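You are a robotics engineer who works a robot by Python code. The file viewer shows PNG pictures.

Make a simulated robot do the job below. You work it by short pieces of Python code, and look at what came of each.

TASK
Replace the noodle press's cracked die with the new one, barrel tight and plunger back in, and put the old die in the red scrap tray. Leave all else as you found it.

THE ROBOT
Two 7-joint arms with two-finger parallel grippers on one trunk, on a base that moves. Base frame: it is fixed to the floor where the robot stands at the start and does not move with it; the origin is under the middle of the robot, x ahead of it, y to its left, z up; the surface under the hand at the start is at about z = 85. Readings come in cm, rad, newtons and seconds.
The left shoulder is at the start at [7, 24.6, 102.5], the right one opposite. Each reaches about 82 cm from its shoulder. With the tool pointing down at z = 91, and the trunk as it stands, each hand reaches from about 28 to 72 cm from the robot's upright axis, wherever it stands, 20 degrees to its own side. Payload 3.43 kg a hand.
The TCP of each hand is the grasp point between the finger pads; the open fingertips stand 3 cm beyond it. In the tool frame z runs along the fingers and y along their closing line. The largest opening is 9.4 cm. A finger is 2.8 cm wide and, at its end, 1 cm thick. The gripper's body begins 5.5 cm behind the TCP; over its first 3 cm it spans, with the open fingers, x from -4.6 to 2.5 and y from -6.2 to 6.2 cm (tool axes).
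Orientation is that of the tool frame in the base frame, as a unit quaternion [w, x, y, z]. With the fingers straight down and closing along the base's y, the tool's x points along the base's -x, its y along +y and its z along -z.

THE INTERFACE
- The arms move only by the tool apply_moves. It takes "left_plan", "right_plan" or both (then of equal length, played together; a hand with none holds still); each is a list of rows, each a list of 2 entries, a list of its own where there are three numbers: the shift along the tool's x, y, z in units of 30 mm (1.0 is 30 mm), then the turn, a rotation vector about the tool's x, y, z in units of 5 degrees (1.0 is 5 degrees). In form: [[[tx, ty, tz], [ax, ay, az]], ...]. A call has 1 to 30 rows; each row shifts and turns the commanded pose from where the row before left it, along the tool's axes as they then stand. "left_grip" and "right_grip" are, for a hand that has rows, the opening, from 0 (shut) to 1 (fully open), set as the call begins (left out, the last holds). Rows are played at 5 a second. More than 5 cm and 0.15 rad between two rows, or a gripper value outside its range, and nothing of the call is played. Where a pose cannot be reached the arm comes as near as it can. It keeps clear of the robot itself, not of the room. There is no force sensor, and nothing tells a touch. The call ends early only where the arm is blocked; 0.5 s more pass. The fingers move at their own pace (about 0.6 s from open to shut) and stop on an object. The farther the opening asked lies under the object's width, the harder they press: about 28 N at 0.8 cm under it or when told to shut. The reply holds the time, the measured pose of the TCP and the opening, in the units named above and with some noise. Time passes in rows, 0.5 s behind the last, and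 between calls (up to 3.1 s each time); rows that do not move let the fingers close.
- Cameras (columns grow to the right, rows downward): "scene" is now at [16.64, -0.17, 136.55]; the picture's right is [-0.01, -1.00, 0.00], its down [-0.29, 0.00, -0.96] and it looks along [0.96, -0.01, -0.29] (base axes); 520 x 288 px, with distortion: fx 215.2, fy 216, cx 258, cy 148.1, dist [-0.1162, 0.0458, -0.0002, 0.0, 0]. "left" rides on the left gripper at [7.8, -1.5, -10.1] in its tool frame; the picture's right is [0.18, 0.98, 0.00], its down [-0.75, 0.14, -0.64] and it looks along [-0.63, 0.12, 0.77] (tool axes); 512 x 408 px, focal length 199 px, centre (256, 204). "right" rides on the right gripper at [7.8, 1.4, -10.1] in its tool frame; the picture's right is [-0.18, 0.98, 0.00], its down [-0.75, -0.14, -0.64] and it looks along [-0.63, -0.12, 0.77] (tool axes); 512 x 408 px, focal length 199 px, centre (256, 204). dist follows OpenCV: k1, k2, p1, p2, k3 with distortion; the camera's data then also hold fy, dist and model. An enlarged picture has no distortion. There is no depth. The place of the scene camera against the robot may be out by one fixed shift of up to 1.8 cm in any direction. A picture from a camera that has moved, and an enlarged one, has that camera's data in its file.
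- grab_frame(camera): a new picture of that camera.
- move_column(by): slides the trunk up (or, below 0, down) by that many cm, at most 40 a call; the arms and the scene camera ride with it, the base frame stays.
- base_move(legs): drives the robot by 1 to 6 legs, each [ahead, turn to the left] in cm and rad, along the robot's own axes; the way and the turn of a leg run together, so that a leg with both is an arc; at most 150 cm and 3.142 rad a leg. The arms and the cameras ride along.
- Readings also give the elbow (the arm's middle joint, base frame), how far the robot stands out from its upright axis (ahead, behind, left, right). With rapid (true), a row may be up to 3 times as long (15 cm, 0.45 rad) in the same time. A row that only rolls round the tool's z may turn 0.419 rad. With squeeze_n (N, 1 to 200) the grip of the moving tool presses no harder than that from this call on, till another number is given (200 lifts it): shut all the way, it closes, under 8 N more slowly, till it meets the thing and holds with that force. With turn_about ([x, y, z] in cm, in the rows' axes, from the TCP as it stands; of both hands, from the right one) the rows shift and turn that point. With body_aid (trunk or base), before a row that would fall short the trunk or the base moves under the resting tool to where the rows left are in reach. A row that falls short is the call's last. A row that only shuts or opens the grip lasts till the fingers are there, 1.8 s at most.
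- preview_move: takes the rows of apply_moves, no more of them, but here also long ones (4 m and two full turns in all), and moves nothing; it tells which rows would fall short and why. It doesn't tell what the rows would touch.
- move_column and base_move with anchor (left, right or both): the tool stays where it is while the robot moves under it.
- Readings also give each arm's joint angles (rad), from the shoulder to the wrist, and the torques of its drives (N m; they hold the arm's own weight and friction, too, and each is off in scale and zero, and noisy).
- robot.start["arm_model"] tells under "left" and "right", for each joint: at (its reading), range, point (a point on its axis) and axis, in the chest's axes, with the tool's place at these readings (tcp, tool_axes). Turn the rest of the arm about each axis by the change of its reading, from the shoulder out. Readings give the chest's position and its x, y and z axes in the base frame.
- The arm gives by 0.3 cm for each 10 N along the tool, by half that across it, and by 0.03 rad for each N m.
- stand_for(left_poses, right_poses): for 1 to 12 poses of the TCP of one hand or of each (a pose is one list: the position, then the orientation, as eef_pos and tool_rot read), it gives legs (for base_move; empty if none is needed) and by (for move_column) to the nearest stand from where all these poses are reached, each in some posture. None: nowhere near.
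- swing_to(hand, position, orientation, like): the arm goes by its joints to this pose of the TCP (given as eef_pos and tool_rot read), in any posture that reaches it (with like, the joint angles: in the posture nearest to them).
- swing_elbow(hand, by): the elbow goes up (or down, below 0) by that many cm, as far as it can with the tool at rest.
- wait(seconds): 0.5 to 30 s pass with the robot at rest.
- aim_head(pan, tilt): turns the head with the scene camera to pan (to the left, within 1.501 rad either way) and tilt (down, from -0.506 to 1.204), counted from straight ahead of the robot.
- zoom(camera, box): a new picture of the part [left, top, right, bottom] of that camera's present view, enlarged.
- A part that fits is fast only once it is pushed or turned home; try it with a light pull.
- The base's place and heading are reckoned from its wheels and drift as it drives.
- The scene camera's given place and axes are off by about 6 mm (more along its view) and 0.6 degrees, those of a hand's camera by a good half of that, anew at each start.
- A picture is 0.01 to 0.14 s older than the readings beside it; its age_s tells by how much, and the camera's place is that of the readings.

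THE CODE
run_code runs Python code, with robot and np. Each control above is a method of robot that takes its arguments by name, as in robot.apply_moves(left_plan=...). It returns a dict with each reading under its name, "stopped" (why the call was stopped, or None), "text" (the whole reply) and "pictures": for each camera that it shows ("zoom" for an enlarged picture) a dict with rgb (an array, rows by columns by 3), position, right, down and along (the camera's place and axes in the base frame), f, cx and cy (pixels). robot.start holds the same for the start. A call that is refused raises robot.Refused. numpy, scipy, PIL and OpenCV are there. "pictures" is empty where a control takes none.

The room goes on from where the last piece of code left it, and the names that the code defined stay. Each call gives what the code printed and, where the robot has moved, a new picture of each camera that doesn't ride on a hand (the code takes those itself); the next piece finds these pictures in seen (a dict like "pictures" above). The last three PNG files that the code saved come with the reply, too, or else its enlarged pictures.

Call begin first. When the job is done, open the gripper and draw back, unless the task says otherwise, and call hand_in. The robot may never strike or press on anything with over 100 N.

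Request:
begin()

```text
The code runs in /workdir/runs/start0.
t: 0.0
left_eef_pos: [54.87, 19.18, 119.63]
left_tool_rot: [0.0, 0.001, 1.0, 0.0]
left_width: 9.4
left_joint angles: [2.597, 0.03, 0.311, 0.745, 0.712, -2.391, 1.101]
left_joint torques: [14.66, 0.59, 1.71, -7.66, 0.16, 0.08, 0.21]
left_elbow: [24.35, 24.55, 125.67]
right_eef_pos: [57.1, -20.51, 119.45]
right_tool_rot: [0.0, 0.0, 1.0, 0.0]
right_width: 9.43
right_joint angles: [2.47, 0.005, 0.253, 0.529, 0.848, -2.546, 1.152]
right_joint torques: [22.64, 0.04, -1.77, -7.7, -0.08, 0.08, -0.55]
right_elbow: [27.13, -23.88, 123.47]
trunk travel left (down, up): [-60.5, 23.5]
robot x, y, heading: [-0.06, -0.19, 0.002]
stands out: [62.9, 27.2, 30.9, 30.9]
chest position: [0.07, -0.02, 102.47]
chest axes: [[1.0, 0.0, -0.0002], [0.0, 1.0, 0.0], [0.0002, 0.0, 1.0]]
head pan, tilt: [-0.014, 0.297]
at 0 s; pictures: scene
```

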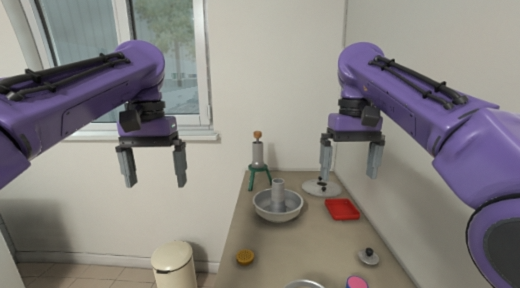

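```python
print(robot.start.keys())
print(robot.start['arm_model'])
from PIL import Image
def save(p,name,scale=1):
    im=Image.fromarray(p['rgb'])
    if scale!=1: im=im.resize((int(im.width*scale),int(im.height*scale)),Image.LANCZOS)
    im.save(name)
r=robot.aim_head(pan=-0.2,tilt=0.65)
print(r['text'])
print({k:v for k,v in r['pictures']['scene'].items() if k!='rgb'})
save(r['pictures']['scene'],'s.png',2)
for h in ['left','right']:
    r=robot.grab_frame(camera=h)
    save(r['pictures'][h],h+'.png',2)
print(r['text'])
```

```text
dict_keys(['stopped', 'text', 't', 'left_eef_pos', 'left_tool_rot', 'left_width', 'left_joint angles', 'left_joint torques', 'left_elbow', 'right_eef_pos', 'right_tool_rot', 'right_width', 'right_joint angles', 'right_joint torques', 'right_elbow', 'trunk travel left (down, up)', 'robot x, y, heading', 'stands out', 'chest position', 'chest axes', 'head pan, tilt', 'pictures', 'arm_model'])
{'left': {'at': [2.59775, 0.0288, 0.31084, 0.74595, 0.71227, -2.39162, 1.10043], 'range': [[-1.15192, 2.96706], [-0.40143, 2.56563], [-2.56563, 2.56563], [0.03491, 2.51327], [-2.86234, 2.86234], [-2.86234, 2.86234], [-3.00197, 3.00197]], 'point': [[6.98, 17.71, 0.01], [6.98, 24.63, 0.01], [11.47, 24.88, 7.44], [24.38, 24.56, 23.34], [33.66, 23.29, 29.32], [54.94, 19.05, 36.13], [54.94, 19.05, 30.63]], 'axis': [[0.0, -1.0, 0.0], [-0.8558, 0.0, 0.5173], [-0.517, -0.0288, -0.8555], [0.2476, 0.9517, -0.1817], [-0.9358, 0.1863, -0.2993], [-0.7724, -0.3923, 0.4995], [-0.0008, 0.0, 1.0]], 'slides': [False, False, False, False, False, False, False], 'tcp': [54.95, 19.05, 17.13], 'tool_axes': [[-1.0, 0.0, -0.0008], [0.0001, 1.0, 0.0], [0.0008, 0.0, -1.0]]}, 'right': {'at': [2.46912, 0.00471, 0.25237, 0.52936, 0.8484, -2.54678, 1.15262], 'range': [[-1.15192, 2.96706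], [-0.40143, 2.56563], [-2.56563, 2.56563], [0.03491, 2.51327], [-2.86234, 2.86234], [-2.86234, 2.86234], [-3.00197, 3.00197]], 'point': [[6.98, -17.71, 0.01], [6.98, -24.63, 0.01], [12.39, -24.67, 6.8], [27.27, -24.02, 20.87], [36.11, -23.36, 27.56], [57.04, -20.58, 36.0], [57.05, -20.59, 30.5]], 'axis': [[0.0, -1.0, 0.0], [0.7824, 0.0, -0.6228], [0.6228, -0.0047, 0.7824], [-0.1926, 0.9683, 0.1591], [0.9205, 0.1221, 0.3712], [0.7916, -0.3517, -0.4997], [0.0005, -0.0002, -1.0]], 'slides': [False, False, False, False, False, False, False], 'tcp': [57.05, -20.59, 17.0], 'tool_axes': [[-1.0, -0.0002, -0.0005], [-0.0002, 1.0, -0.0002], [0.0005, -0.0002, -1.0]]}}
t: 1.2
left_eef_pos: [54.87, 19.18, 119.63]
left_tool_rot: [0.0, 0.001, 1.0, 0.0]
left_width: 9.4
left_joint angles: [2.597, 0.03, 0.311, 0.745, 0.712, -2.391, 1.101]
left_joint torques: [14.82, 0.93, 1.64, -7.48, 0.12, 0.08, 0.21]
left_elbow: [24.35, 24.55, 125.67]
right_eef_pos: [57.1, -20.51, 119.46]
right_tool_rot: [0.0, 0.0, 1.0, 0.0]
right_width: 9.43
right_joint angles: [2.47, 0.005, 0.253, 0.529, 0.848, -2.546, 1.152]
right_joint torques: [22.44, -0.03, -1.64, -7.96, -0.05, 0.07, -0.55]
right_elbow: [27.13, -23.88, 123.47]
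trunk travel left (down, up): [-60.5, 23.5]
robot x, y, heading: [-0.06, -0.19, 0.002]
stands out: [62.9, 27.2, 30.9, 30.9]
chest position: [0.07, -0.02, 102.47]
chest axes: [[1.0, 0.0, -0.0002], [0.0, 1.0, 0.0], [0.0002, 0.0, 1.0]]
head pan, tilt: [-0.199, 0.651]
Traceback (most recent call last):
  File "code1", line 10, in <module>
    print({k:v for k,v in r['pictures']['scene'].items() if k!='rgb'})
                          ~~~~~~~~~~~~~^^^^^^^^^
KeyError: 'scene'
at 1 s; pictures: scene
```

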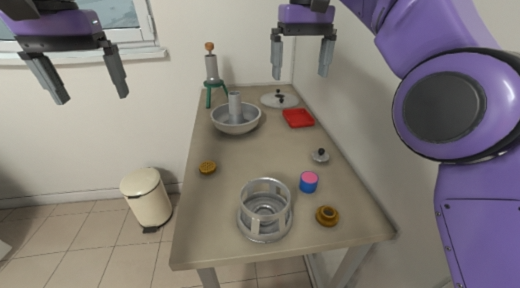

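```python
r=robot.grab_frame(camera='scene')
print({k:v for k,v in r['pictures']['scene'].items() if k!='rgb'})
save(r['pictures']['scene'],'s.png',2)
r=robot.zoom(camera='scene',box=[180,30,330,145])
print({k:v for k,v in r['pictures']['zoom'].items() if k!='rgb'}, r['pictures']['zoom']['rgb'].shape)
save(r['pictures']['zoom'],'z1.png')
r=robot.zoom(camera='scene',box=[185,135,355,255])
save(r['pictures']['zoom'],'z2.png')
```

```text
{'position': array([ 15.39,  -2.1 , 132.58]), 'right': array([-0.1985, -0.9801,  0.    ]), 'down': array([-0.5935,  0.1202, -0.7958]), 'along': array([ 0.78  , -0.158 , -0.6056]), 'f': 215.2, 'cx': 258.0, 'cy': 148.1, 'fy': 216.0, 'dist': array([-0.1162,  0.0458, -0.0002,  0.    ,  0.    ]), 'model': 'radial', 'age_s': 0.034}
{'position': array([ 15.39,  -2.1 , 132.58]), 'right': array([-0.1985, -0.9801,  0.    ]), 'down': array([-0.5935,  0.1202, -0.7958]), 'along': array([ 0.78  , -0.158 , -0.6056]), 'f': 517.9, 'cx': 267.6, 'cy': 296.3, 'age_s': 0.034} (289, 520, 3)
at 1 s; pictures: s.png, z1.png, z2.png
```

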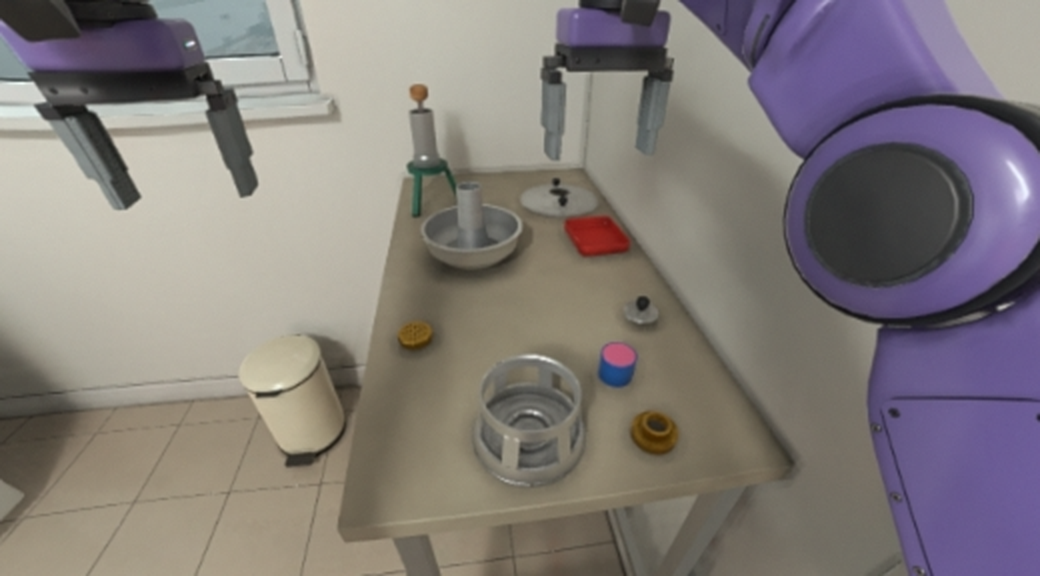

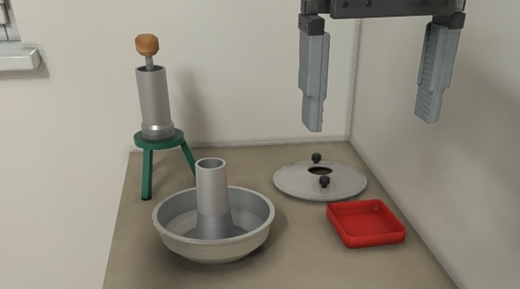

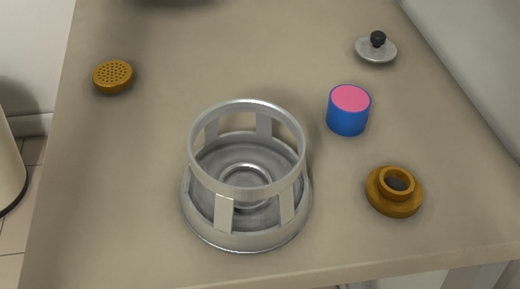

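```python
import cv2
from scipy.spatial.transform import Rotation as Rot
np.set_printoptions(precision=2,suppress=True,linewidth=150)
def ray(p,u,v):
    fx=p['f'];fy=p.get('fy',fx)
    if 'dist' in p:
        K=np.array([[fx,0,p['cx']],[0,fy,p['cy']],[0,0,1.]])
        x,y=cv2.undistortPointsIter(np.array([[[u,v]]],float),K,np.array(p['dist'],float),None,None,(3,100,1e-9))[0,0]
    else:
        x=(u-p['cx'])/fx;y=(v-p['cy'])/fy
    d=np.array(p['along'])+x*np.array(p['right'])+y*np.array(p['down'])
    return np.array(p['position'],float),d/np.linalg.norm(d)
def hit(p,u,v,z=85):
    o,d=ray(p,u,v); return o+d*(z-o[2])/d[2]
def proj(p,X):
    q=np.array(X,float)-p['position']
    x=q@p['right']/(q@p['along']);y=q@p['down']/(q@p['along'])
    if 'dist' in p:
        k=p['dist'];r2=x*x+y*y;s=1+k[0]*r2+k[1]*r2*r2;x*=s;y*=s
    return np.array([p['cx']+p['f']*x,p['cy']+p.get('fy',p['f'])*y])
def tri(*rays):
    A=np.zeros((3,3));b=np.zeros(3)
    for o,d in rays:
        M=np.eye(3)-np.outer(d,d);A+=M;b+=M@o
    X=np.linalg.solve(A,b)
    return X,[round(float(np.linalg.norm(np.cross(X-o,d))),2) for o,d in rays]
p=robot.grab_frame(camera='scene')['pictures']['scene']; P0=p
for n,(u,v) in dict(nl=(340,530),nr=(795,465),fl=(403,177),fr=(585,168),die=(415,338),bowl=(472,255),tray=(597,240),leg=(415,215),burner=(530,445),lid=(559,203)).items():
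    print(n,hit(p,u/2,v/2))
print('bin',hit(p,300/2,450/2,0))
for i,(pan,tilt) in enumerate([(0.5,0.7),(1.3,0.7)]):
    robot.aim_head(pan=pan,tilt=tilt)
    save(robot.grab_frame(camera='scene')['pictures']['scene'],f'a{i}.png',2)
r=robot.zoom(camera='scene',box=[0,0,100,60])
robot.aim_head(pan=-0.1,tilt=0.4)
p=robot.grab_frame(camera='scene')['pictures']['scene']
c=proj(p,[130,-5,100]);print(c)
r=robot.zoom(camera='scene',box=[int(c[0]-60),int(c[1]-40),int(c[0]+60),int(c[1]+40)])
save(r['pictures']['zoom'],'z.png',2)
```

```text
nl [39.14 12.79 85.  ]
nr [ 35.64 -41.85  85.  ]
fl [139.74   6.59  85.  ]
fr [135.66 -47.98  85.  ]
die [68.95  3.85 85.  ]
bowl [92.4  -8.31 85.  ]
tray [ 93.2  -36.19  85.  ]
leg [113.77   3.3   85.  ]
burner [ 45.88 -10.09  85.  ]
lid [113.11 -33.17  85.  ]
bin [113.05  56.63   0.  ]
[244.85 127.08]
at 6 s; pictures: scene, a0.png, a1.png, z.png
```

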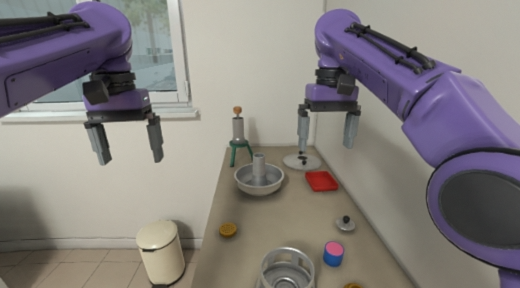

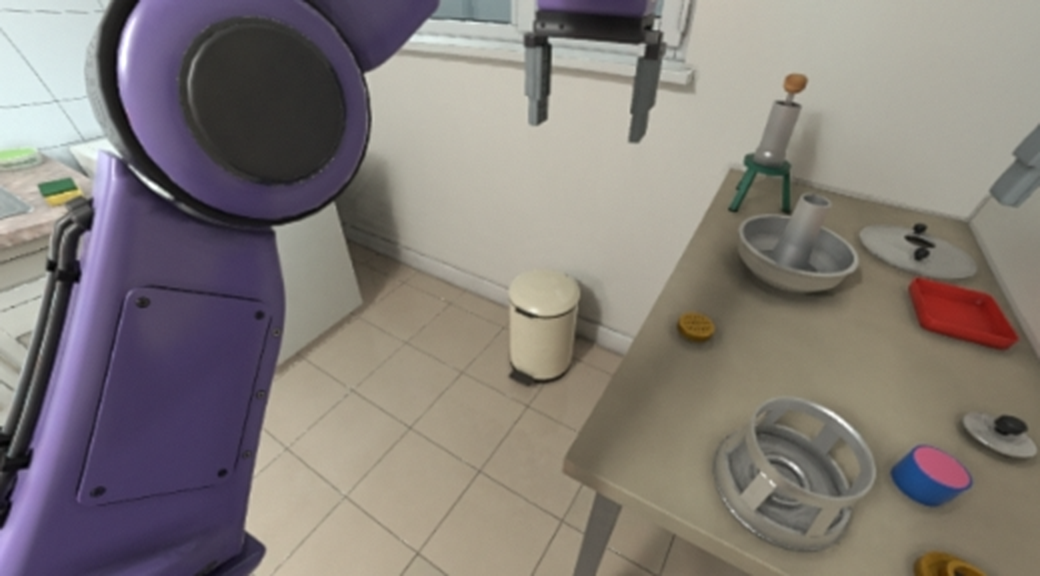

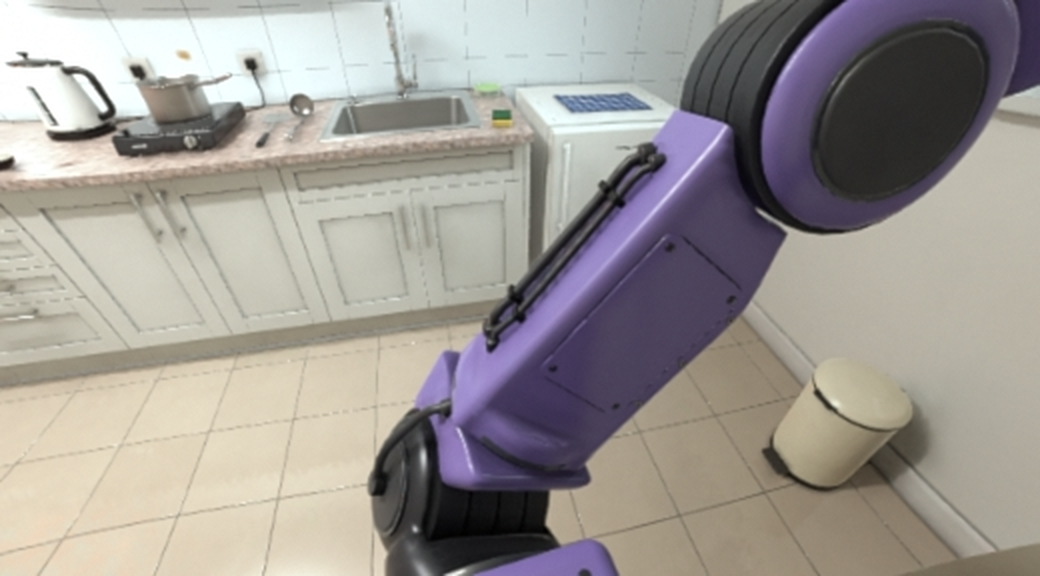

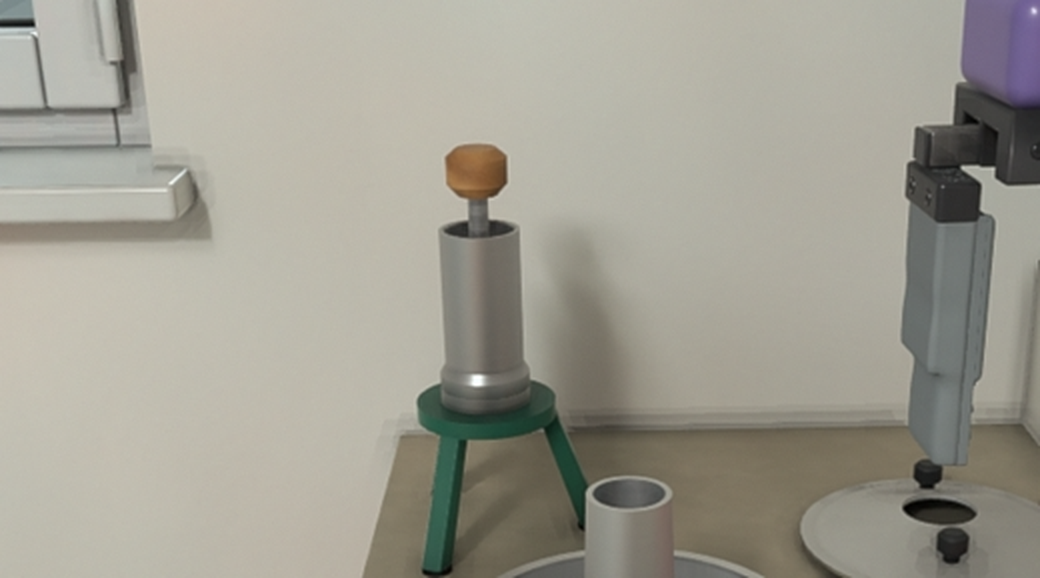

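```python
import time
robot.aim_head(pan=0.45,tilt=0.8)
p=robot.grab_frame(camera='scene')['pictures']['scene'];P1=p
save(p,'a0.png',2)
for h in ['left','right']:
    r=robot.grab_frame(camera=h)
    save(r['pictures'][h],h+'.png',2)
    globals()['P'+h]=r['pictures'][h]
    print({k:v for k,v in r['pictures'][h].items() if k!='rgb'})
```

```text
{'position': array([ 47.07,  17.66, 129.54]), 'right': array([-0.18,  0.98, -0.  ]), 'down': array([0.75, 0.14, 0.64]), 'along': array([ 0.63,  0.12, -0.77]), 'f': 198.8, 'cx': 256.0, 'cy': 204.0, 'age_s': 0.027}
{'position': array([ 49.36, -19.21, 129.56]), 'right': array([0.18, 0.98, 0.  ]), 'down': array([ 0.75, -0.14,  0.64]), 'along': array([ 0.63, -0.12, -0.77]), 'f': 198.8, 'cx': 256.0, 'cy': 204.0, 'age_s': 0.021}
at 8 s; pictures: scene, a0.png, left.png, right.png
```

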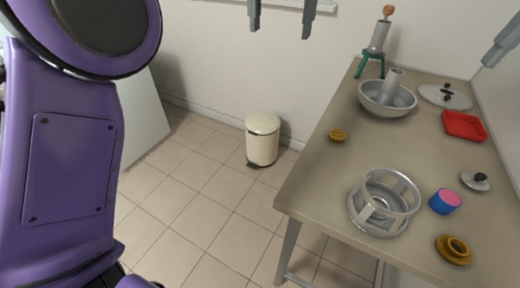

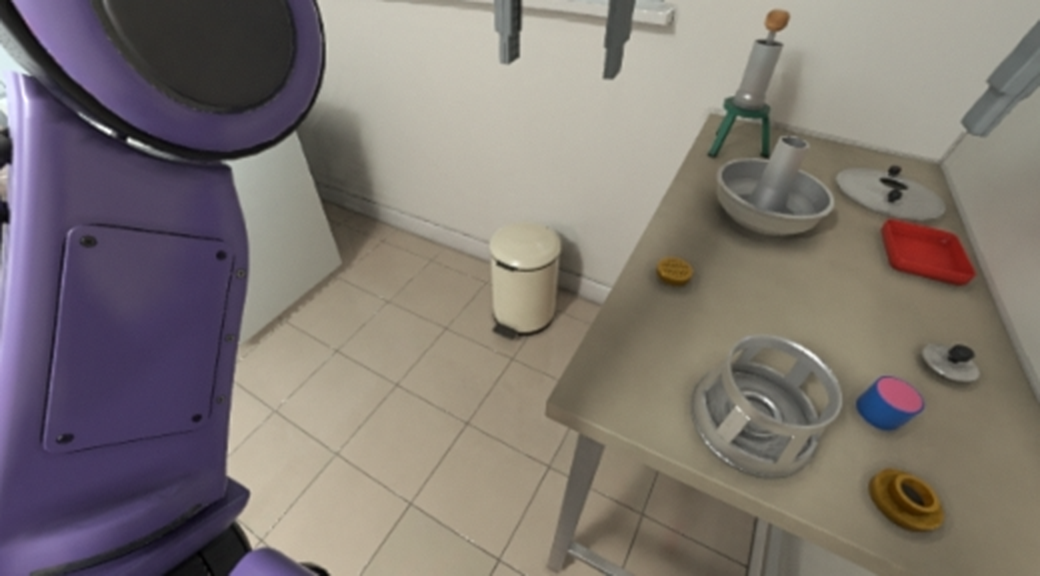

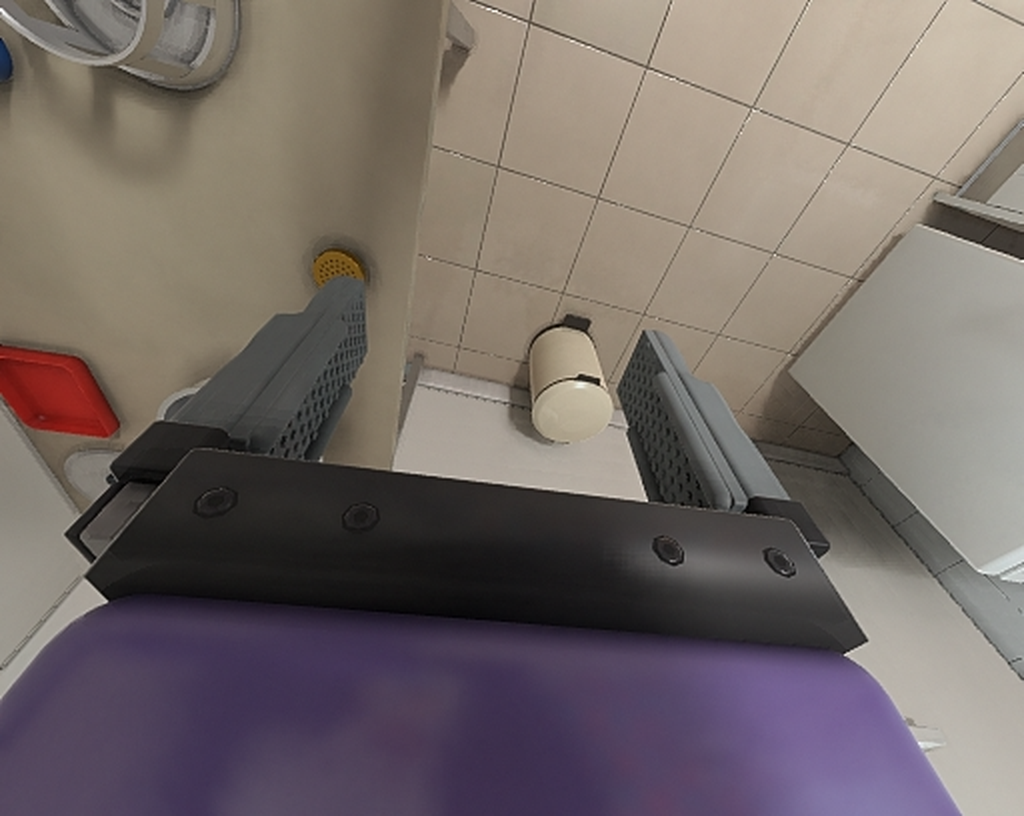

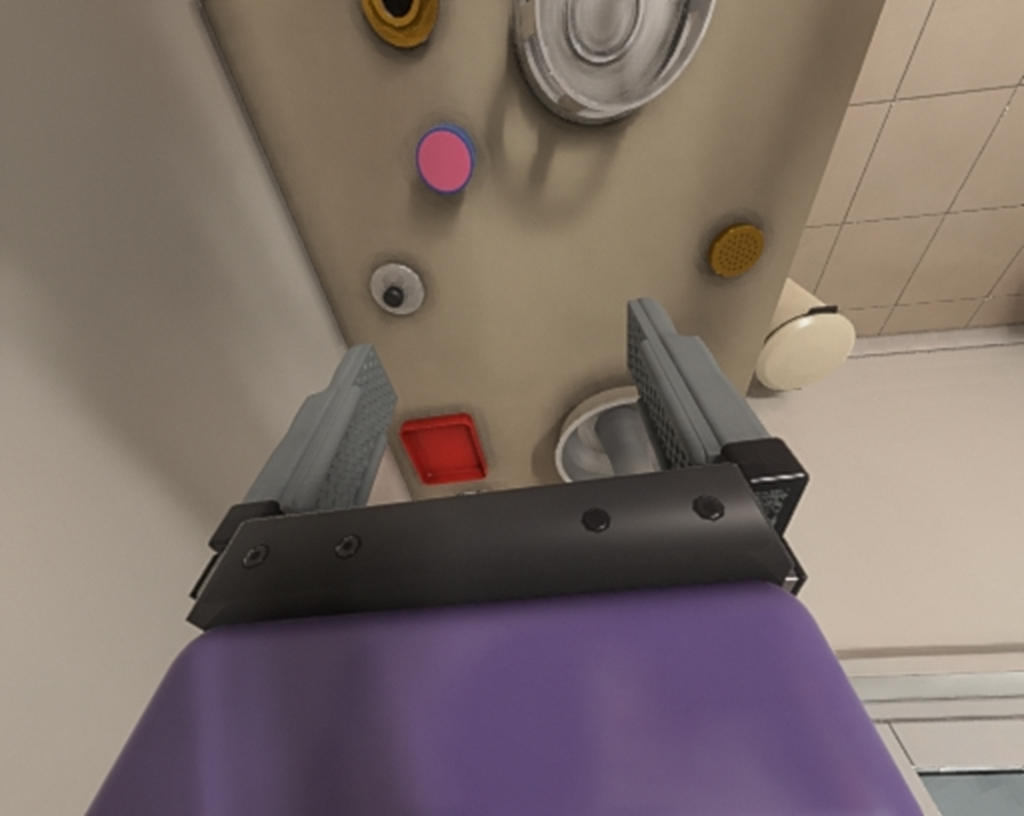

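```python
for n,(u,v) in dict(pedal=(505,333),binL=(492,318),binR=(555,322),binF=(528,334),wall1=(335,205),wall2=(490,262),wall3=(600,302),fridge1=(343,265),fridge2=(243,343),leg=(557,570)).items():
    print(n,hit(P1,u/2,v/2,0))
for n,(u,v) in dict(pedal=(577,320),binL=(529,350),wall1=(420,385),wall2=(760,452),fridge1=(790,370),fridge2=(920,225),leg=(468,45),leg2=(417,356)).items():
    print('L',n,hit(Pleft,u/2,v/2,0))
print('die',tri(ray(Pleft,338/2,269/2),ray(Pright,738/2,251/2),ray(P0,415/2,333/2)))
print('lid bin',tri(ray(Pleft,571/2,410/2),ray(Pright,805/2,350/2),ray(P1,524/2,243/2)))
print('pink',tri(ray(Pright,445/2,161/2),ray(P0,618/2,355/2)))
print('knob', hit(P1,778/2,20/2,115))
for u,v in [(550,412),(710,115),(945,163)]: print(hit(P1,u/2,v/2))
for u,v in [(447,10),(398,440)]: print(hit(Pleft,u/2,v/2))
for u,v in [(882,2),(752,385),(203,5),(345,340)]: print(hit(Pright,u/2,v/2))
```

```text
pedal [108.77  54.74   0.  ]
binL [113.47  63.     0.  ]
binR [122.56  39.18   0.  ]
binF [112.23  46.39   0.  ]
wall1 [148.48 179.92   0.  ]
wall2 [143.31  79.88   0.  ]
wall3 [141.04  26.2    0.  ]
fridge1 [111.99 141.06   0.  ]
fridge2 [ 57.92 146.68   0.  ]
leg [40.92  5.    0.  ]
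L pedal [109.08  52.81   0.  ]
L binL [124.5   38.54   0.  ]
L wall1 [148.86  -1.42   0.  ]
L wall2 [158.72 156.52   0.  ]
L fridge1 [114.4  141.29   0.  ]
L fridge2 [ 58.75 146.8    0.  ]
L leg [43.71  6.04  0.  ]
L leg2 [135.09  -3.08   0.  ]
die (array([67.15,  2.38, 87.08]), [0.82, 0.97, 1.22])
lid bin (array([123.08,  51.82,  34.  ]), [1.1, 1.1, 2.05])
pink (array([ 54.1 , -25.23,  89.84]), [0.68, 0.68])
knob [104.9   -0.65 115.  ]
[38.65 11.69 85.  ]
[138.38   5.94  85.  ]
[138.28 -49.33  85.  ]
[44.18 11.79 85.  ]
[93.56  8.12 85.  ]
[50.37 10.32 85.  ]
[88.08  7.61 85.  ]
[ 40.66 -42.39  85.  ]
[ 70.91 -44.93  85.  ]
at 8 s; pictures: none, as the robot has not moved
```

```python
robot.aim_head(pan=0.0,tilt=1.2)
p=robot.grab_frame(camera='scene')['pictures']['scene'];P2=p
save(p,'a0.png',2)
print({k:v for k,v in p.items() if k!='rgb'})
help(robot)
```

```text
{'position': array([ 11.5 ,   0.  , 127.79]), 'right': array([ 0., -1.,  0.]), 'down': array([-0.93, -0.  , -0.36]), 'along': array([ 0.36,  0.  , -0.93]), 'f': 215.2, 'cx': 258.0, 'cy': 148.1, 'fy': 216.0, 'dist': array([-0.12,  0.05, -0.  ,  0.  ,  0.  ]), 'model': 'radial', 'age_s': 0.037}
Help on Robot in module __main__ object:

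class Robot(builtins.object)
 |  Methods defined here:
 |
 |  __getattr__(self, name)
 |
 |  __init__(self)
 |      Initialize self.  See help(type(self)) for accurate signature.
 |
 |  ----------------------------------------------------------------------
 |  Data descriptors defined here:
 |
 |  __dict__
 |      dictionary for instance variables
 |
 |  __weakref__
 |      list of weak references to the object
 |
 |  ----------------------------------------------------------------------
 |  Data and other attributes defined here:
 |
 |  Refused = <class '__main__.Refused'>
at 9 s; pictures: scene, a0.png
```

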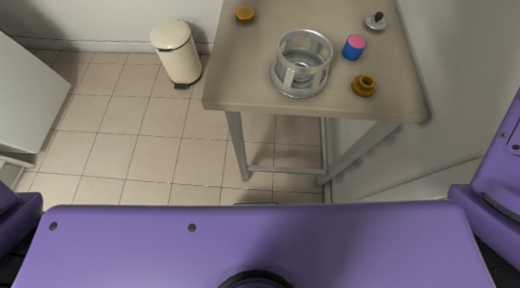

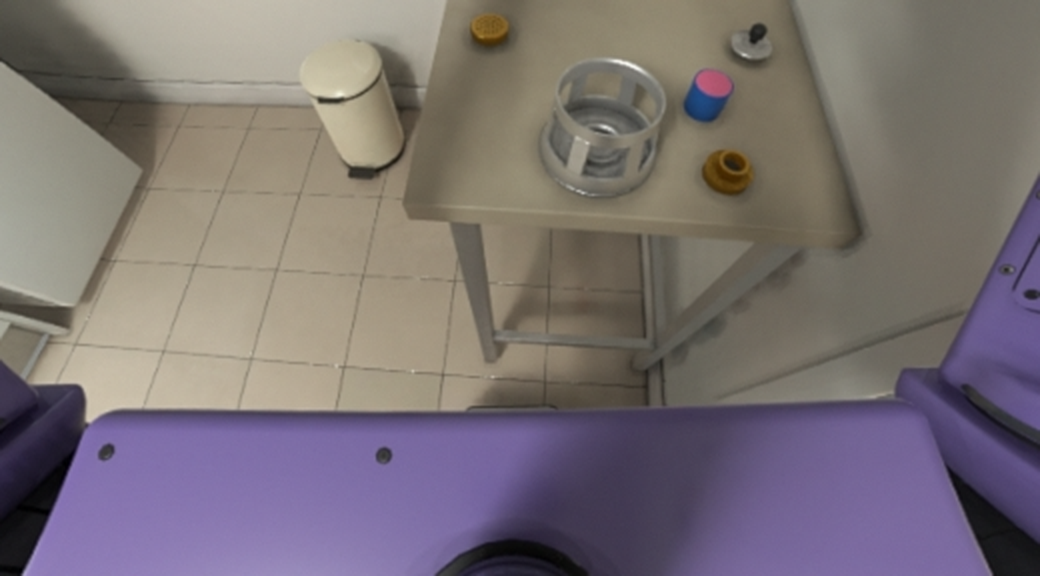

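```python
S={}
def upd(r):
    for k,v in r.items():
        if k not in('pictures','text'): S[k]=v
    if r.get('stopped'): print('STOPPED:',r['stopped'])
    return r
def q2R(q): return Rot.from_quat([q[1],q[2],q[3],q[0]]).as_matrix()
def R2q(R):
    q=Rot.from_matrix(R).as_quat(); return [float(q[3]),float(q[0]),float(q[1]),float(q[2])]
def pose(h): return np.array(S[h+'_eef_pos'],float),q2R(S[h+'_tool_rot'])
def Rz(a): return Rot.from_euler('z',a,degrees=True).as_matrix()
def Ry(a): return Rot.from_euler('y',a,degrees=True).as_matrix()
def Rx(a): return Rot.from_euler('x',a,degrees=True).as_matrix()
DOWN=np.diag([-1.,1,-1])
def mkrows(p0,R0,p1,R1,step=3.0,astep=7.0,n=None):
    rv=Rot.from_matrix(R0.T@R1).as_rotvec()
    if n is None: n=max(1,int(np.ceil(np.linalg.norm(p1-p0)/step-1e-6)),int(np.ceil(np.degrees(np.linalg.norm(rv))/astep-1e-6)))
    rows=[];R=R0.copy();dR=Rot.from_rotvec(rv/n).as_matrix()
    for i in range(n):
        rows.append([[float(x) for x in R.T@(p1-p0)/n/3],[float(x) for x in np.degrees(rv/n)/5]]);R=R@dR
    return rows
Z=[[0,0,0],[0,0,0]]
def show(h):
    p,R=pose(h)
    print(h,'p',p,'z',R[:,2],'y',R[:,1],'w',S[h+'_width'],'q',np.array(S[h+'_joint angles']),'elb',S[h+'_elbow'])
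def play(h,rows,grip=None,**kw):
    for i in range(0,len(rows),30):
        a={h+'_plan':rows[i:i+30]}
        if grip is not None: a[h+'_grip']=float(grip)
        r=upd(robot.apply_moves(**a,**kw))
        if r.get('stopped'): print(r['text'][:400]); break
    return r
def goto(h,p1=None,R1=None,grip=None,step=3.0,astep=7.0,quiet=False,**kw):
    p0,R0=pose(h)
    p1=p0 if p1 is None else np.array(p1,float); R1=R0 if R1 is None else R1
    r=play(h,mkrows(p0,R0,p1,R1,step,astep),grip,**kw)
    p,R=pose(h)
    if not quiet:
        show(h); print('   err',p-p1,'ang',np.degrees(Rot.from_matrix(R@R1.T).as_rotvec()))
    return r
def prev(h,p1,R1):
    p0,R0=pose(h)
    rows=mkrows(p0,R0,np.array(p1,float),R1,n=20)
    r=robot.preview_move(**{h+'_plan':rows}); return r
def grab(c,name=None,scale=2):
    r=upd(robot.grab_frame(camera=c));p=r['pictures'][c]
    if name: save(p,name,scale)
    return p
def zoom(c,box,name=None,scale=2):
    r=upd(robot.zoom(camera=c,box=[int(round(b)) for b in box]));p=r['pictures']['zoom']
    if name: save(p,name,scale)
    return p
upd(robot.wait(seconds=0.5))
print(ray(P2,255,203.5))
p,R=pose('left')
r=prev('left',[50,30,119],Ry(50)@DOWN);print(r['text'])
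```

```text
(array([ 11.5 ,   0.  , 127.79]), array([ 0.12,  0.01, -0.99]))
left hand would fall short: row 4, 5, 6, 7, 8, 9, 10, 11, 12, 13, 14, 15, 16, 17, 18, 19, 20 (row 4: joint 6 at its end (1 is at the shoulder); short by 0.3 cm and 0.035 rad; no clear posture reaches the last pose from here; it does with the base 10.0 cm ahead and 0.0 to the left and the trunk moved by 15.0; with body_aid the robot looks for a place from which the rows are in reach)
at 9 s; pictures: scene
```

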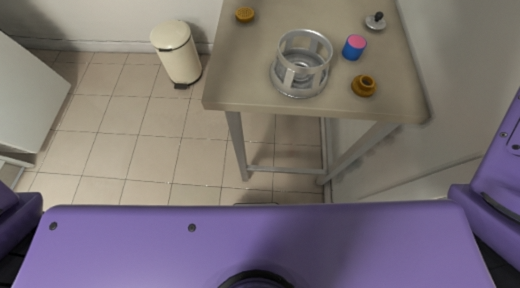

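```python
AM=robot.start['arm_model']
def rod(ax,a):
    ax=np.array(ax,float);ax/=np.linalg.norm(ax)
    K=np.array([[0,-ax[2],ax[1]],[ax[2],0,-ax[0]],[-ax[1],ax[0],0]])
    return np.eye(3)+np.sin(a)*K+(1-np.cos(a))*K@K
def fk(h,q,full=False):
    m=AM[h];R=np.eye(3);t=np.zeros(3);pts=[];axs=[]
    for i in range(7):
        P=np.array(m['point'][i]);a=np.array(m['axis'][i])
        pts.append(R@P+t);axs.append(R@a/np.linalg.norm(a))
        Ri=rod(a,q[i]-m['at'][i]); t=t+R@(P-Ri@P); R=R@Ri
    p=R@np.array(m['tcp'])+t; Rt=R@np.array(m['tool_axes']).T
    if full: return p,Rt,np.array(pts),np.array(axs)
    return p,Rt
def ik(h,p,R,q0,iters=60,marg=0.03):
    rg=np.array(AM[h]['range']);lo=rg[:,0]+marg;hi=rg[:,1]-marg
    q=np.clip(np.array(q0,float),lo,hi)
    for it in range(iters):
        pp,RR,pts,axs=fk(h,q,True)
        e=np.r_[(p-pp)/30,Rot.from_matrix(R@RR.T).as_rotvec()]
        if np.linalg.norm(e)<1e-3: return q,np.linalg.norm(e)
        J=np.vstack([np.cross(axs,pp-pts).T/30,axs.T])
        act=np.ones(7,bool)
        for k in range(3):
            Ja=J*act
            dq=Ja.T@np.linalg.solve(Ja@Ja.T+0.003*np.eye(6),e)
            bad=((q<=lo+1e-9)&(dq<0))|((q>=hi-1e-9)&(dq>0))
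            if not bad.any(): break
            act&=~bad
        s=min(1,0.5/max(1e-9,np.abs(dq).max()))
        q=np.clip(q+dq*s,lo,hi)
    return q,np.linalg.norm(e)
def chest():
    return np.array(S['chest position'],float),np.array(S['chest axes'],float).T
def tochest(p,R,c=None):
    cp,cR=c or chest(); return cR.T@(np.array(p,float)-cp),cR.T@R
def iks(h,p,R,c=None,n=20,seed=0):
    pc,Rc=tochest(p,R,c);rg=np.array(AM[h]['range']);rs=np.random.RandomState(seed);out=[]
    for i in range(n):
        q,e=ik(h,pc,Rc,rg[:,0]+rs.rand(7)*(rg[:,1]-rg[:,0]))
        if e<2e-3: out.append(q)
    return out
def margin(h,q):
    rg=np.array(AM[h]['range']);return np.minimum(q-rg[:,0],rg[:,1]-q)
for h in ['left','right']:
    print(fk(h,S[h+'_joint angles']),tochest(*pose(h)))
    print(fk(h,np.zeros(7),True))
t=time.time()
for q in iks('left',[40,35,110],Rz(180)@DOWN): print(q,fk('left',q,True)[2][3])
print(time.time()-t)
```

```text
(array([54.98, 19.09, 17.13]), array([[-1., -0.,  0.],
       [-0.,  1., -0.],
       [-0., -0., -1.]])) (array([54.8 , 19.2 , 17.17]), array([[-1.,  0.,  0.],
       [ 0.,  1.,  0.],
       [-0.,  0., -1.]]))
(array([  6.99,  24.63, -81.39]), array([[-1., -0.,  0.],
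       [-0.,  1., -0.],
       [-0., -0., -1.]]), array([[  6.98,  17.71,   0.01],
       [  6.98,  24.63,   0.01],
       [  6.98,  24.63,  -8.67],
       [  4.02,  24.63, -28.94],
       [  6.99,  24.64, -39.65],
       [  6.99,  24.63, -62.39],
       [  6.99,  24.63, -67.89]]), array([[ 0.  , -1.  ,  0.  ],
       [ 1.  ,  0.  ,  0.  ],
       [-0.  , -0.  ,  1.  ],
       [-0.  ,  1.  ,  0.  ],
       [-0.  , -0.  ,  1.  ],
       [-0.  , -0.87,  0.5 ],
       [-0.  ,  0.  ,  1.  ]]))
(array([ 57.04, -20.58,  17.06]), array([[-1., -0.,  0.],
       [-0.,  1.,  0.],
       [-0.,  0., -1.]])) (array([ 57.03, -20.49,  16.99]), array([[-1.,  0.,  0.],
       [ 0.,  1.,  0.],
       [-0.,  0., -1.]]))
(array([  6.97, -24.63, -81.38]), array([[-1.,  0.,  0.],
       [ 0.,  1.,  0.],
       [-0.,  0., -1.]]), array([[  6.98, -17.71,   0.01],
       [  6.98, -24.63,   0.01],
       [  6.98, -24.63,  -8.67],
       [  4.01, -24.63, -28.94],
       [  6.98, -24.63, -39.65],
       [  6.98, -24.62, -62.38],
       [  6.97, -24.63, -67.88]]), array([[ 0.  , -1.  ,  0.  ],
       [-1.  ,  0.  , -0.  ],
       [ 0.  ,  0.  , -1.  ],
       [ 0.  ,  1.  ,  0.  ],
       [ 0.  ,  0.  , -1.  ],
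       [-0.  , -0.87, -0.5 ],
       [ 0.  ,  0.  , -1.  ]]))
[ 2.51  1.21  1.26  1.8   0.79  2.82 -0.6 ] [15.3  50.7   9.92]
[ 2.59  1.2   1.17  1.8   0.1  -2.74 -1.32] [14.81 50.59 10.58]
[ 2.59  1.2   1.17  1.8   0.1  -2.74 -1.31] [14.82 50.59 10.57]
[ 2.7   1.18  1.04  1.8   0.99  2.64 -0.48] [14.11 50.39 11.53]
[ 2.94  1.09  0.73  1.8  -0.04 -2.43 -1.65] [12.19 49.45 14.29]
[ 2.75  1.16  0.97  1.8   1.04  2.6  -0.45] [13.72 50.25 12.07]
[ 2.51  1.21  1.26  1.8   0.79  2.82 -0.6 ] [15.31 50.7   9.91]
[ 2.62  1.19  1.14  1.8   0.9   2.72 -0.52] [14.66 50.55 10.79]
[ 2.52  1.21  1.26  1.8   0.79  2.81 -0.59] [15.27 50.7   9.95]
1.0969440937042236
at 9 s; pictures: none, as the robot has not moved
```

```python
p,R=pose('left')
goto('left',None,Rz(-80)@DOWN)
print(S['left_joint angles'])
```

```text
left p [ 54.89  19.2  119.63] z [-0. -0. -1.] y [ 0.98  0.18 -0.  ] w 9.4 q [ 2.53  0.15  0.64  0.74  0.48 -2.47 -0.12] elb [25.8, 27.0, 124.98]
   err [0.02 0.02 0.  ] ang [-0.18  0.15  0.23]
[2.532, 0.15, 0.641, 0.742, 0.478, -2.473, -0.115]
at 12 s; pictures: scene
```

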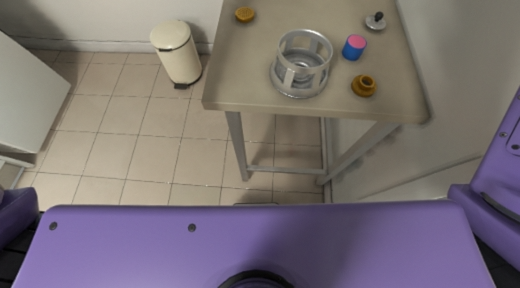

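```python
goto('left',None,Rz(-160)@DOWN)
pL=grab('left','l.png')
print(S['stands out'])
```

```text
left p [ 54.83  19.18 119.61] z [ 0.  0. -1.] y [ 0.34 -0.94 -0.  ] w 9.4 q [ 2.42  0.26  1.03  0.76  0.28 -2.64 -1.27] elb [26.94, 29.64, 123.27]
   err [-0.06 -0.02 -0.02] ang [ 0.25 -0.07 -0.3 ]
[64.4, 27.2, 37.3, 30.9]
at 15 s; pictures: scene, l.png
```

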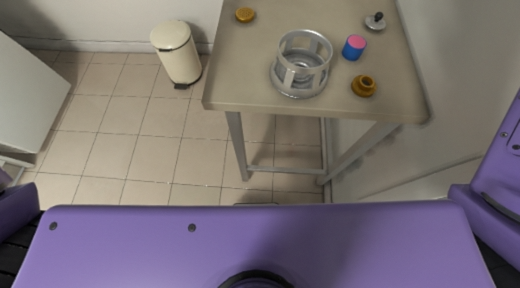

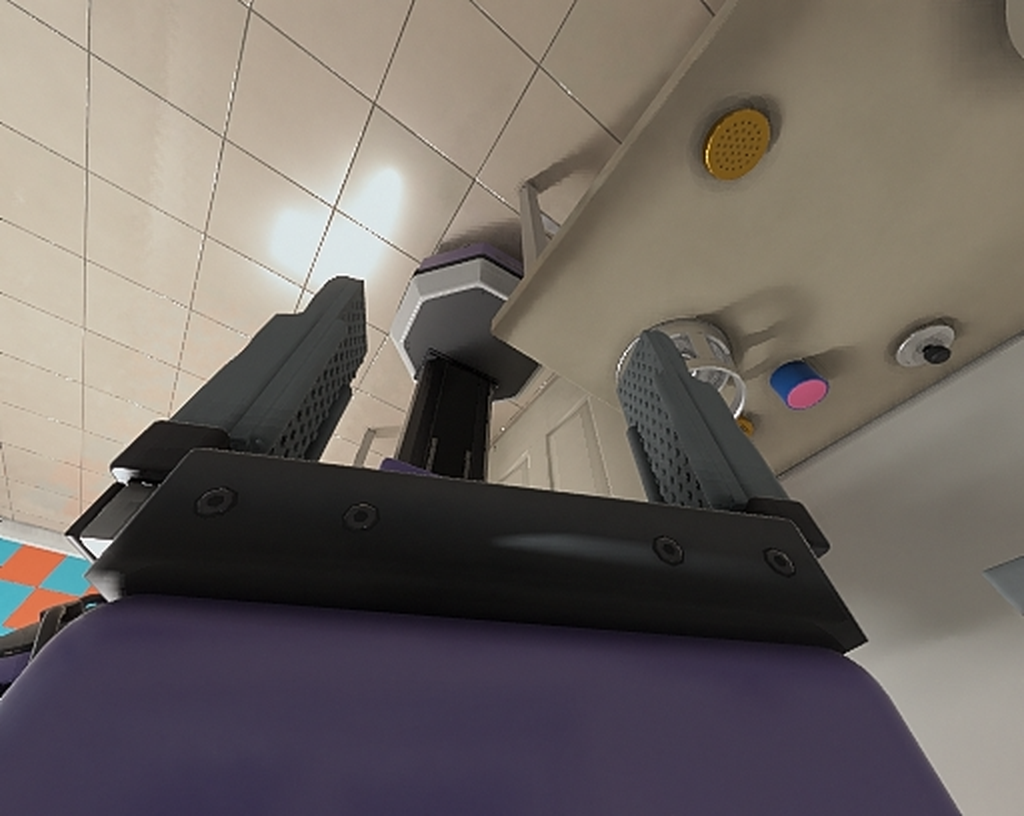

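```python
goto('left',None,Rz(-80)@DOWN,quiet=True);goto('left',None,DOWN)
r=upd(robot.move_column(by=14));print(S['chest position'],S['stands out'])
robot.aim_head(pan=0,tilt=0.8)
r=upd(robot.base_move(legs=[[0,1.571],[48,0],[0,-1.571]]));print(r['text'])
```

```text
left p [ 54.91  19.18 119.6 ] z [ 0.  0. -1.] y [-0.  1. -0.] w 9.4 q [ 2.61 -0.02  0.2   0.75  0.81 -2.37  1.05] elb [24.14, 23.44, 125.94]
   err [ 0.02  0.02 -0.01] ang [ 0.   -0.11  0.23]
[0.07, -0.02, 116.45] [62.9, 27.2, 30.9, 30.9]
t: 35.8
left_eef_pos: [53.22, 67.23, 133.67]
left_tool_rot: [0.001, -0.004, 1.0, 0.0]
left_width: 9.4
left_joint angles: [2.606, -0.01, 0.216, 0.738, 0.799, -2.391, 1.065]
left_joint torques: [14.26, 1.81, 1.24, -8.38, 0.24, 0.02, 0.22]
left_elbow: [22.48, 72.14, 139.8]
right_eef_pos: [55.5, 27.78, 133.54]
right_tool_rot: [0.001, -0.003, 1.0, 0.0]
right_width: 9.43
right_joint angles: [2.463, 0.007, 0.265, 0.517, 0.85, -2.562, 1.169]
right_joint torques: [21.91, -0.43, -1.39, -7.82, 0.03, -0.01, -0.52]
right_elbow: [25.83, 23.97, 137.22]
trunk travel left (down, up): [-74.5, 9.5]
robot x, y, heading: [-1.85, 47.94, 0.007]
stands out: [62.8, 27.2, 30.9, 30.9]
chest position: [-1.65, 47.91, 116.37]
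chest axes: [[1.0, 0.005, -0.0002], [-0.005, 1.0, 0.0003], [0.0002, -0.0003, 1.0]]
head pan, tilt: [0.0, 0.801]
at 36 s; pictures: scene
```

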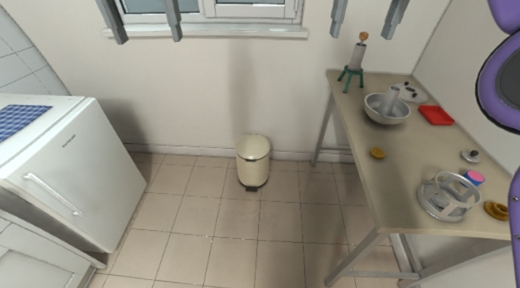

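```python
P3=grab('scene','s.png')
print('knob',tri(ray(P3,363.5,36),ray(P0,419/2,93/2),ray(P1,778/2,20/2)))
print('pedal',hit(P3,251,190,2),hit(P3,237,176,0),hit(P3,269,176,0))
r=upd(robot.base_move(legs=[[62,0],[0,-0.72]]));print(S['robot x, y, heading'])
robot.aim_head(pan=0,tilt=0.75)
P4=grab('scene','s.png')
```

```text
knob (array([118.07,  -1.19, 112.48]), [0.04, 0.22, 0.25])
pedal [106.16  54.     2.  ] [121.12  66.17   0.  ] [121.27  39.42   0.  ]
[58.89, 48.09, -0.738]
at 42 s; pictures: scene, s.png
```

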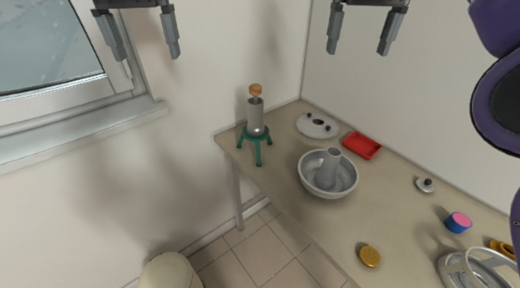

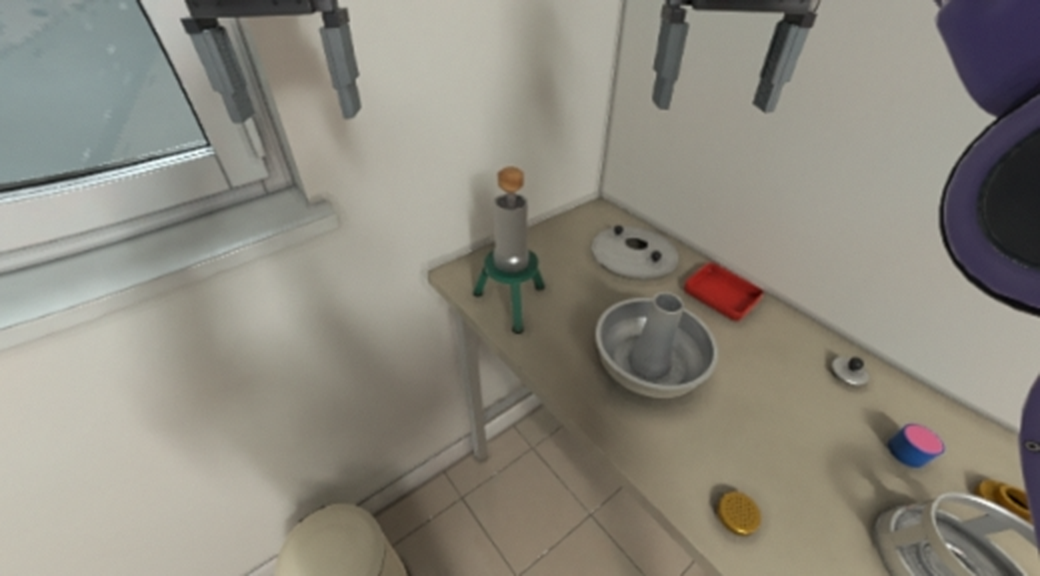

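```python
Za=zoom('scene',[205,78,305,172],'z1.png',2)
Zb=zoom('scene',[230,105,282,150],'z2.png',2)
Zc=zoom('scene',[345,238,395,275],'z3.png',2)
print(Za['rgb'].shape,Za['f'],Zb['f'])
for n,(u,v) in dict(f1=(478,293),f2=(518,330),f3=(540,287),corner=(428,272),die=(739,516),wall=(600,197),tray=(724,295),bowl=(655,360)).items(): print(n,hit(P4,u/2,v/2))
print('knob',tri(ray(P4,511/2,179/2),ray(P3,363.5,36),ray(P0,419/2,93/2),ray(P1,778/2,20/2)))
```

```text
(289, 520, 3) 653.1 1378.3
f1 [124.65  -0.33  85.  ]
f2 [111.4    0.47  85.  ]
f3 [117.35 -11.21  85.  ]
corner [137.42   3.64  85.  ]
die [65.1  1.3 85. ]
wall [132.88 -49.76  85.  ]
tray [ 89.34 -38.57  85.  ]
bowl [ 89.39 -12.89  85.  ]
knob (array([116.01,  -1.15, 113.15]), [1.06, 0.89, 0.43, 0.14])
at 42 s; pictures: z1.png, z2.png, z3.png
```

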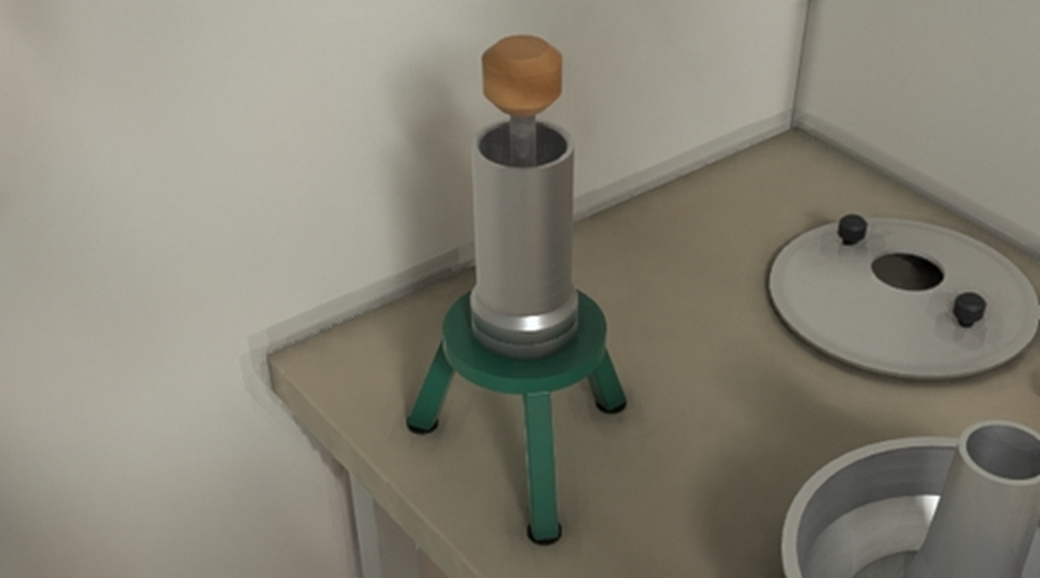

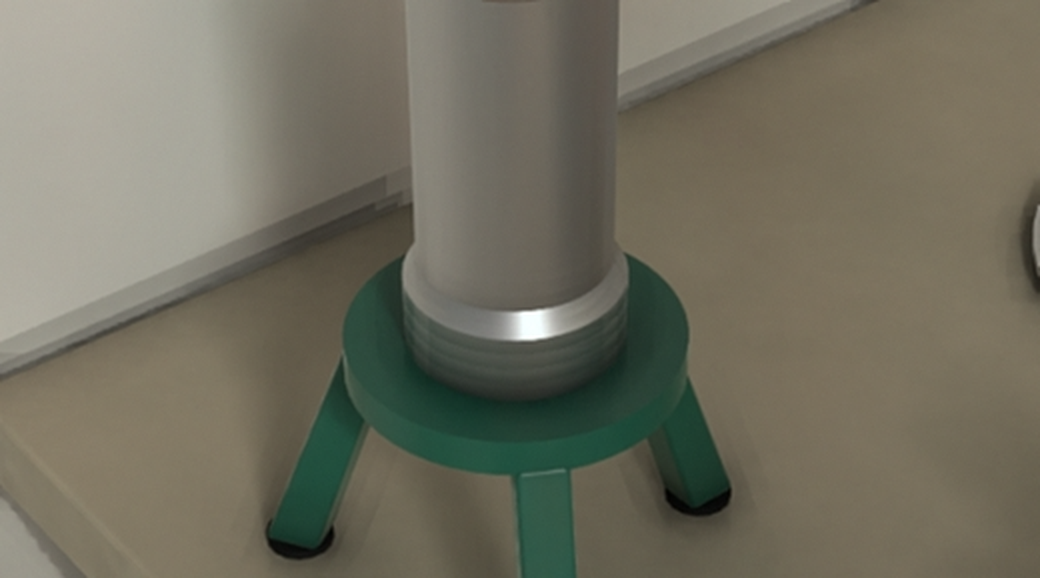

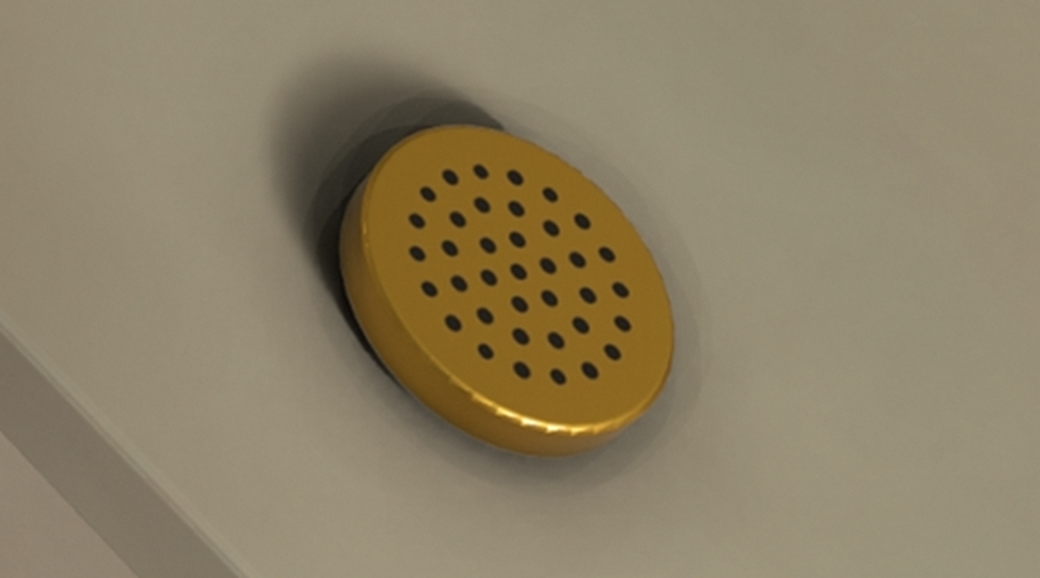

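```python
show('right')
Rd=Rz(-45)@DOWN
print(prev('right',[65,1.3,100],Rd)['text'])
for q in iks('right',[65,1.3,88],Rd,n=12):
    cp,cR=chest();print(q,cR@fk('right',q,True)[2][3]+cp)
```

```text
right p [ 87.78  -5.4  133.57] z [-0. -0. -1.] y [ 0.67  0.74 -0.  ] w 9.43 q [ 2.46  0.01  0.26  0.52  0.85 -2.56  1.17] elb [63.44, 11.56, 137.37]
every row is in reach
[ 0.32  1.45  2.52  2.32  0.76  1.72 -2.79] [ 31.86   1.18 112.4 ]
[ 1.49  1.5   1.33  2.32 -1.33 -1.6   1.38] [ 32.5    0.44 115.36]
[ 2.43 -0.37 -0.34  2.32  1.4  -0.62 -1.03] [ 69.33  18.73 135.35]
[ 1.47  1.5   1.35  2.32 -1.33 -1.6   1.38] [ 32.49   0.45 115.32]
[ 1.83  1.49  0.98  2.32 -1.33 -1.57  1.37] [ 32.71   0.28 116.13]
[-0.96  1.69 -2.52  2.32 -1.32 -1.51  1.36] [ 33.12   0.05 117.43]
at 42 s; pictures: scene
```

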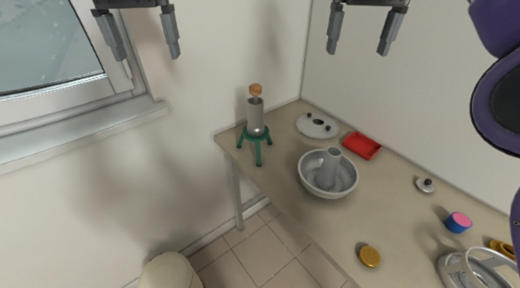

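```python
r=upd(robot.base_move(legs=[[-10,0]]));print(S['robot x, y, heading'])
print(prev('right',[65,1.3,100],Rd)['text'])
goto('right',[65,1.3,100],Rd)
print(S['chest position'])
pR=grab('right','r.png')
```

```text
[52.32, 54.7, -0.733]
every row is in reach
right p [ 64.83   1.72 100.22] z [ 0.01 -0.   -1.  ] y [0.7  0.71 0.  ] w 9.43 q [ 2.77  0.25 -0.06  2.01 -0.07 -0.88  0.35] elb [45.2, 17.59, 141.37]
   err [-0.17  0.42  0.22] ang [-0.03 -0.36  0.23]
[51.97, 54.74, 116.4]
at 47 s; pictures: scene, r.png
```

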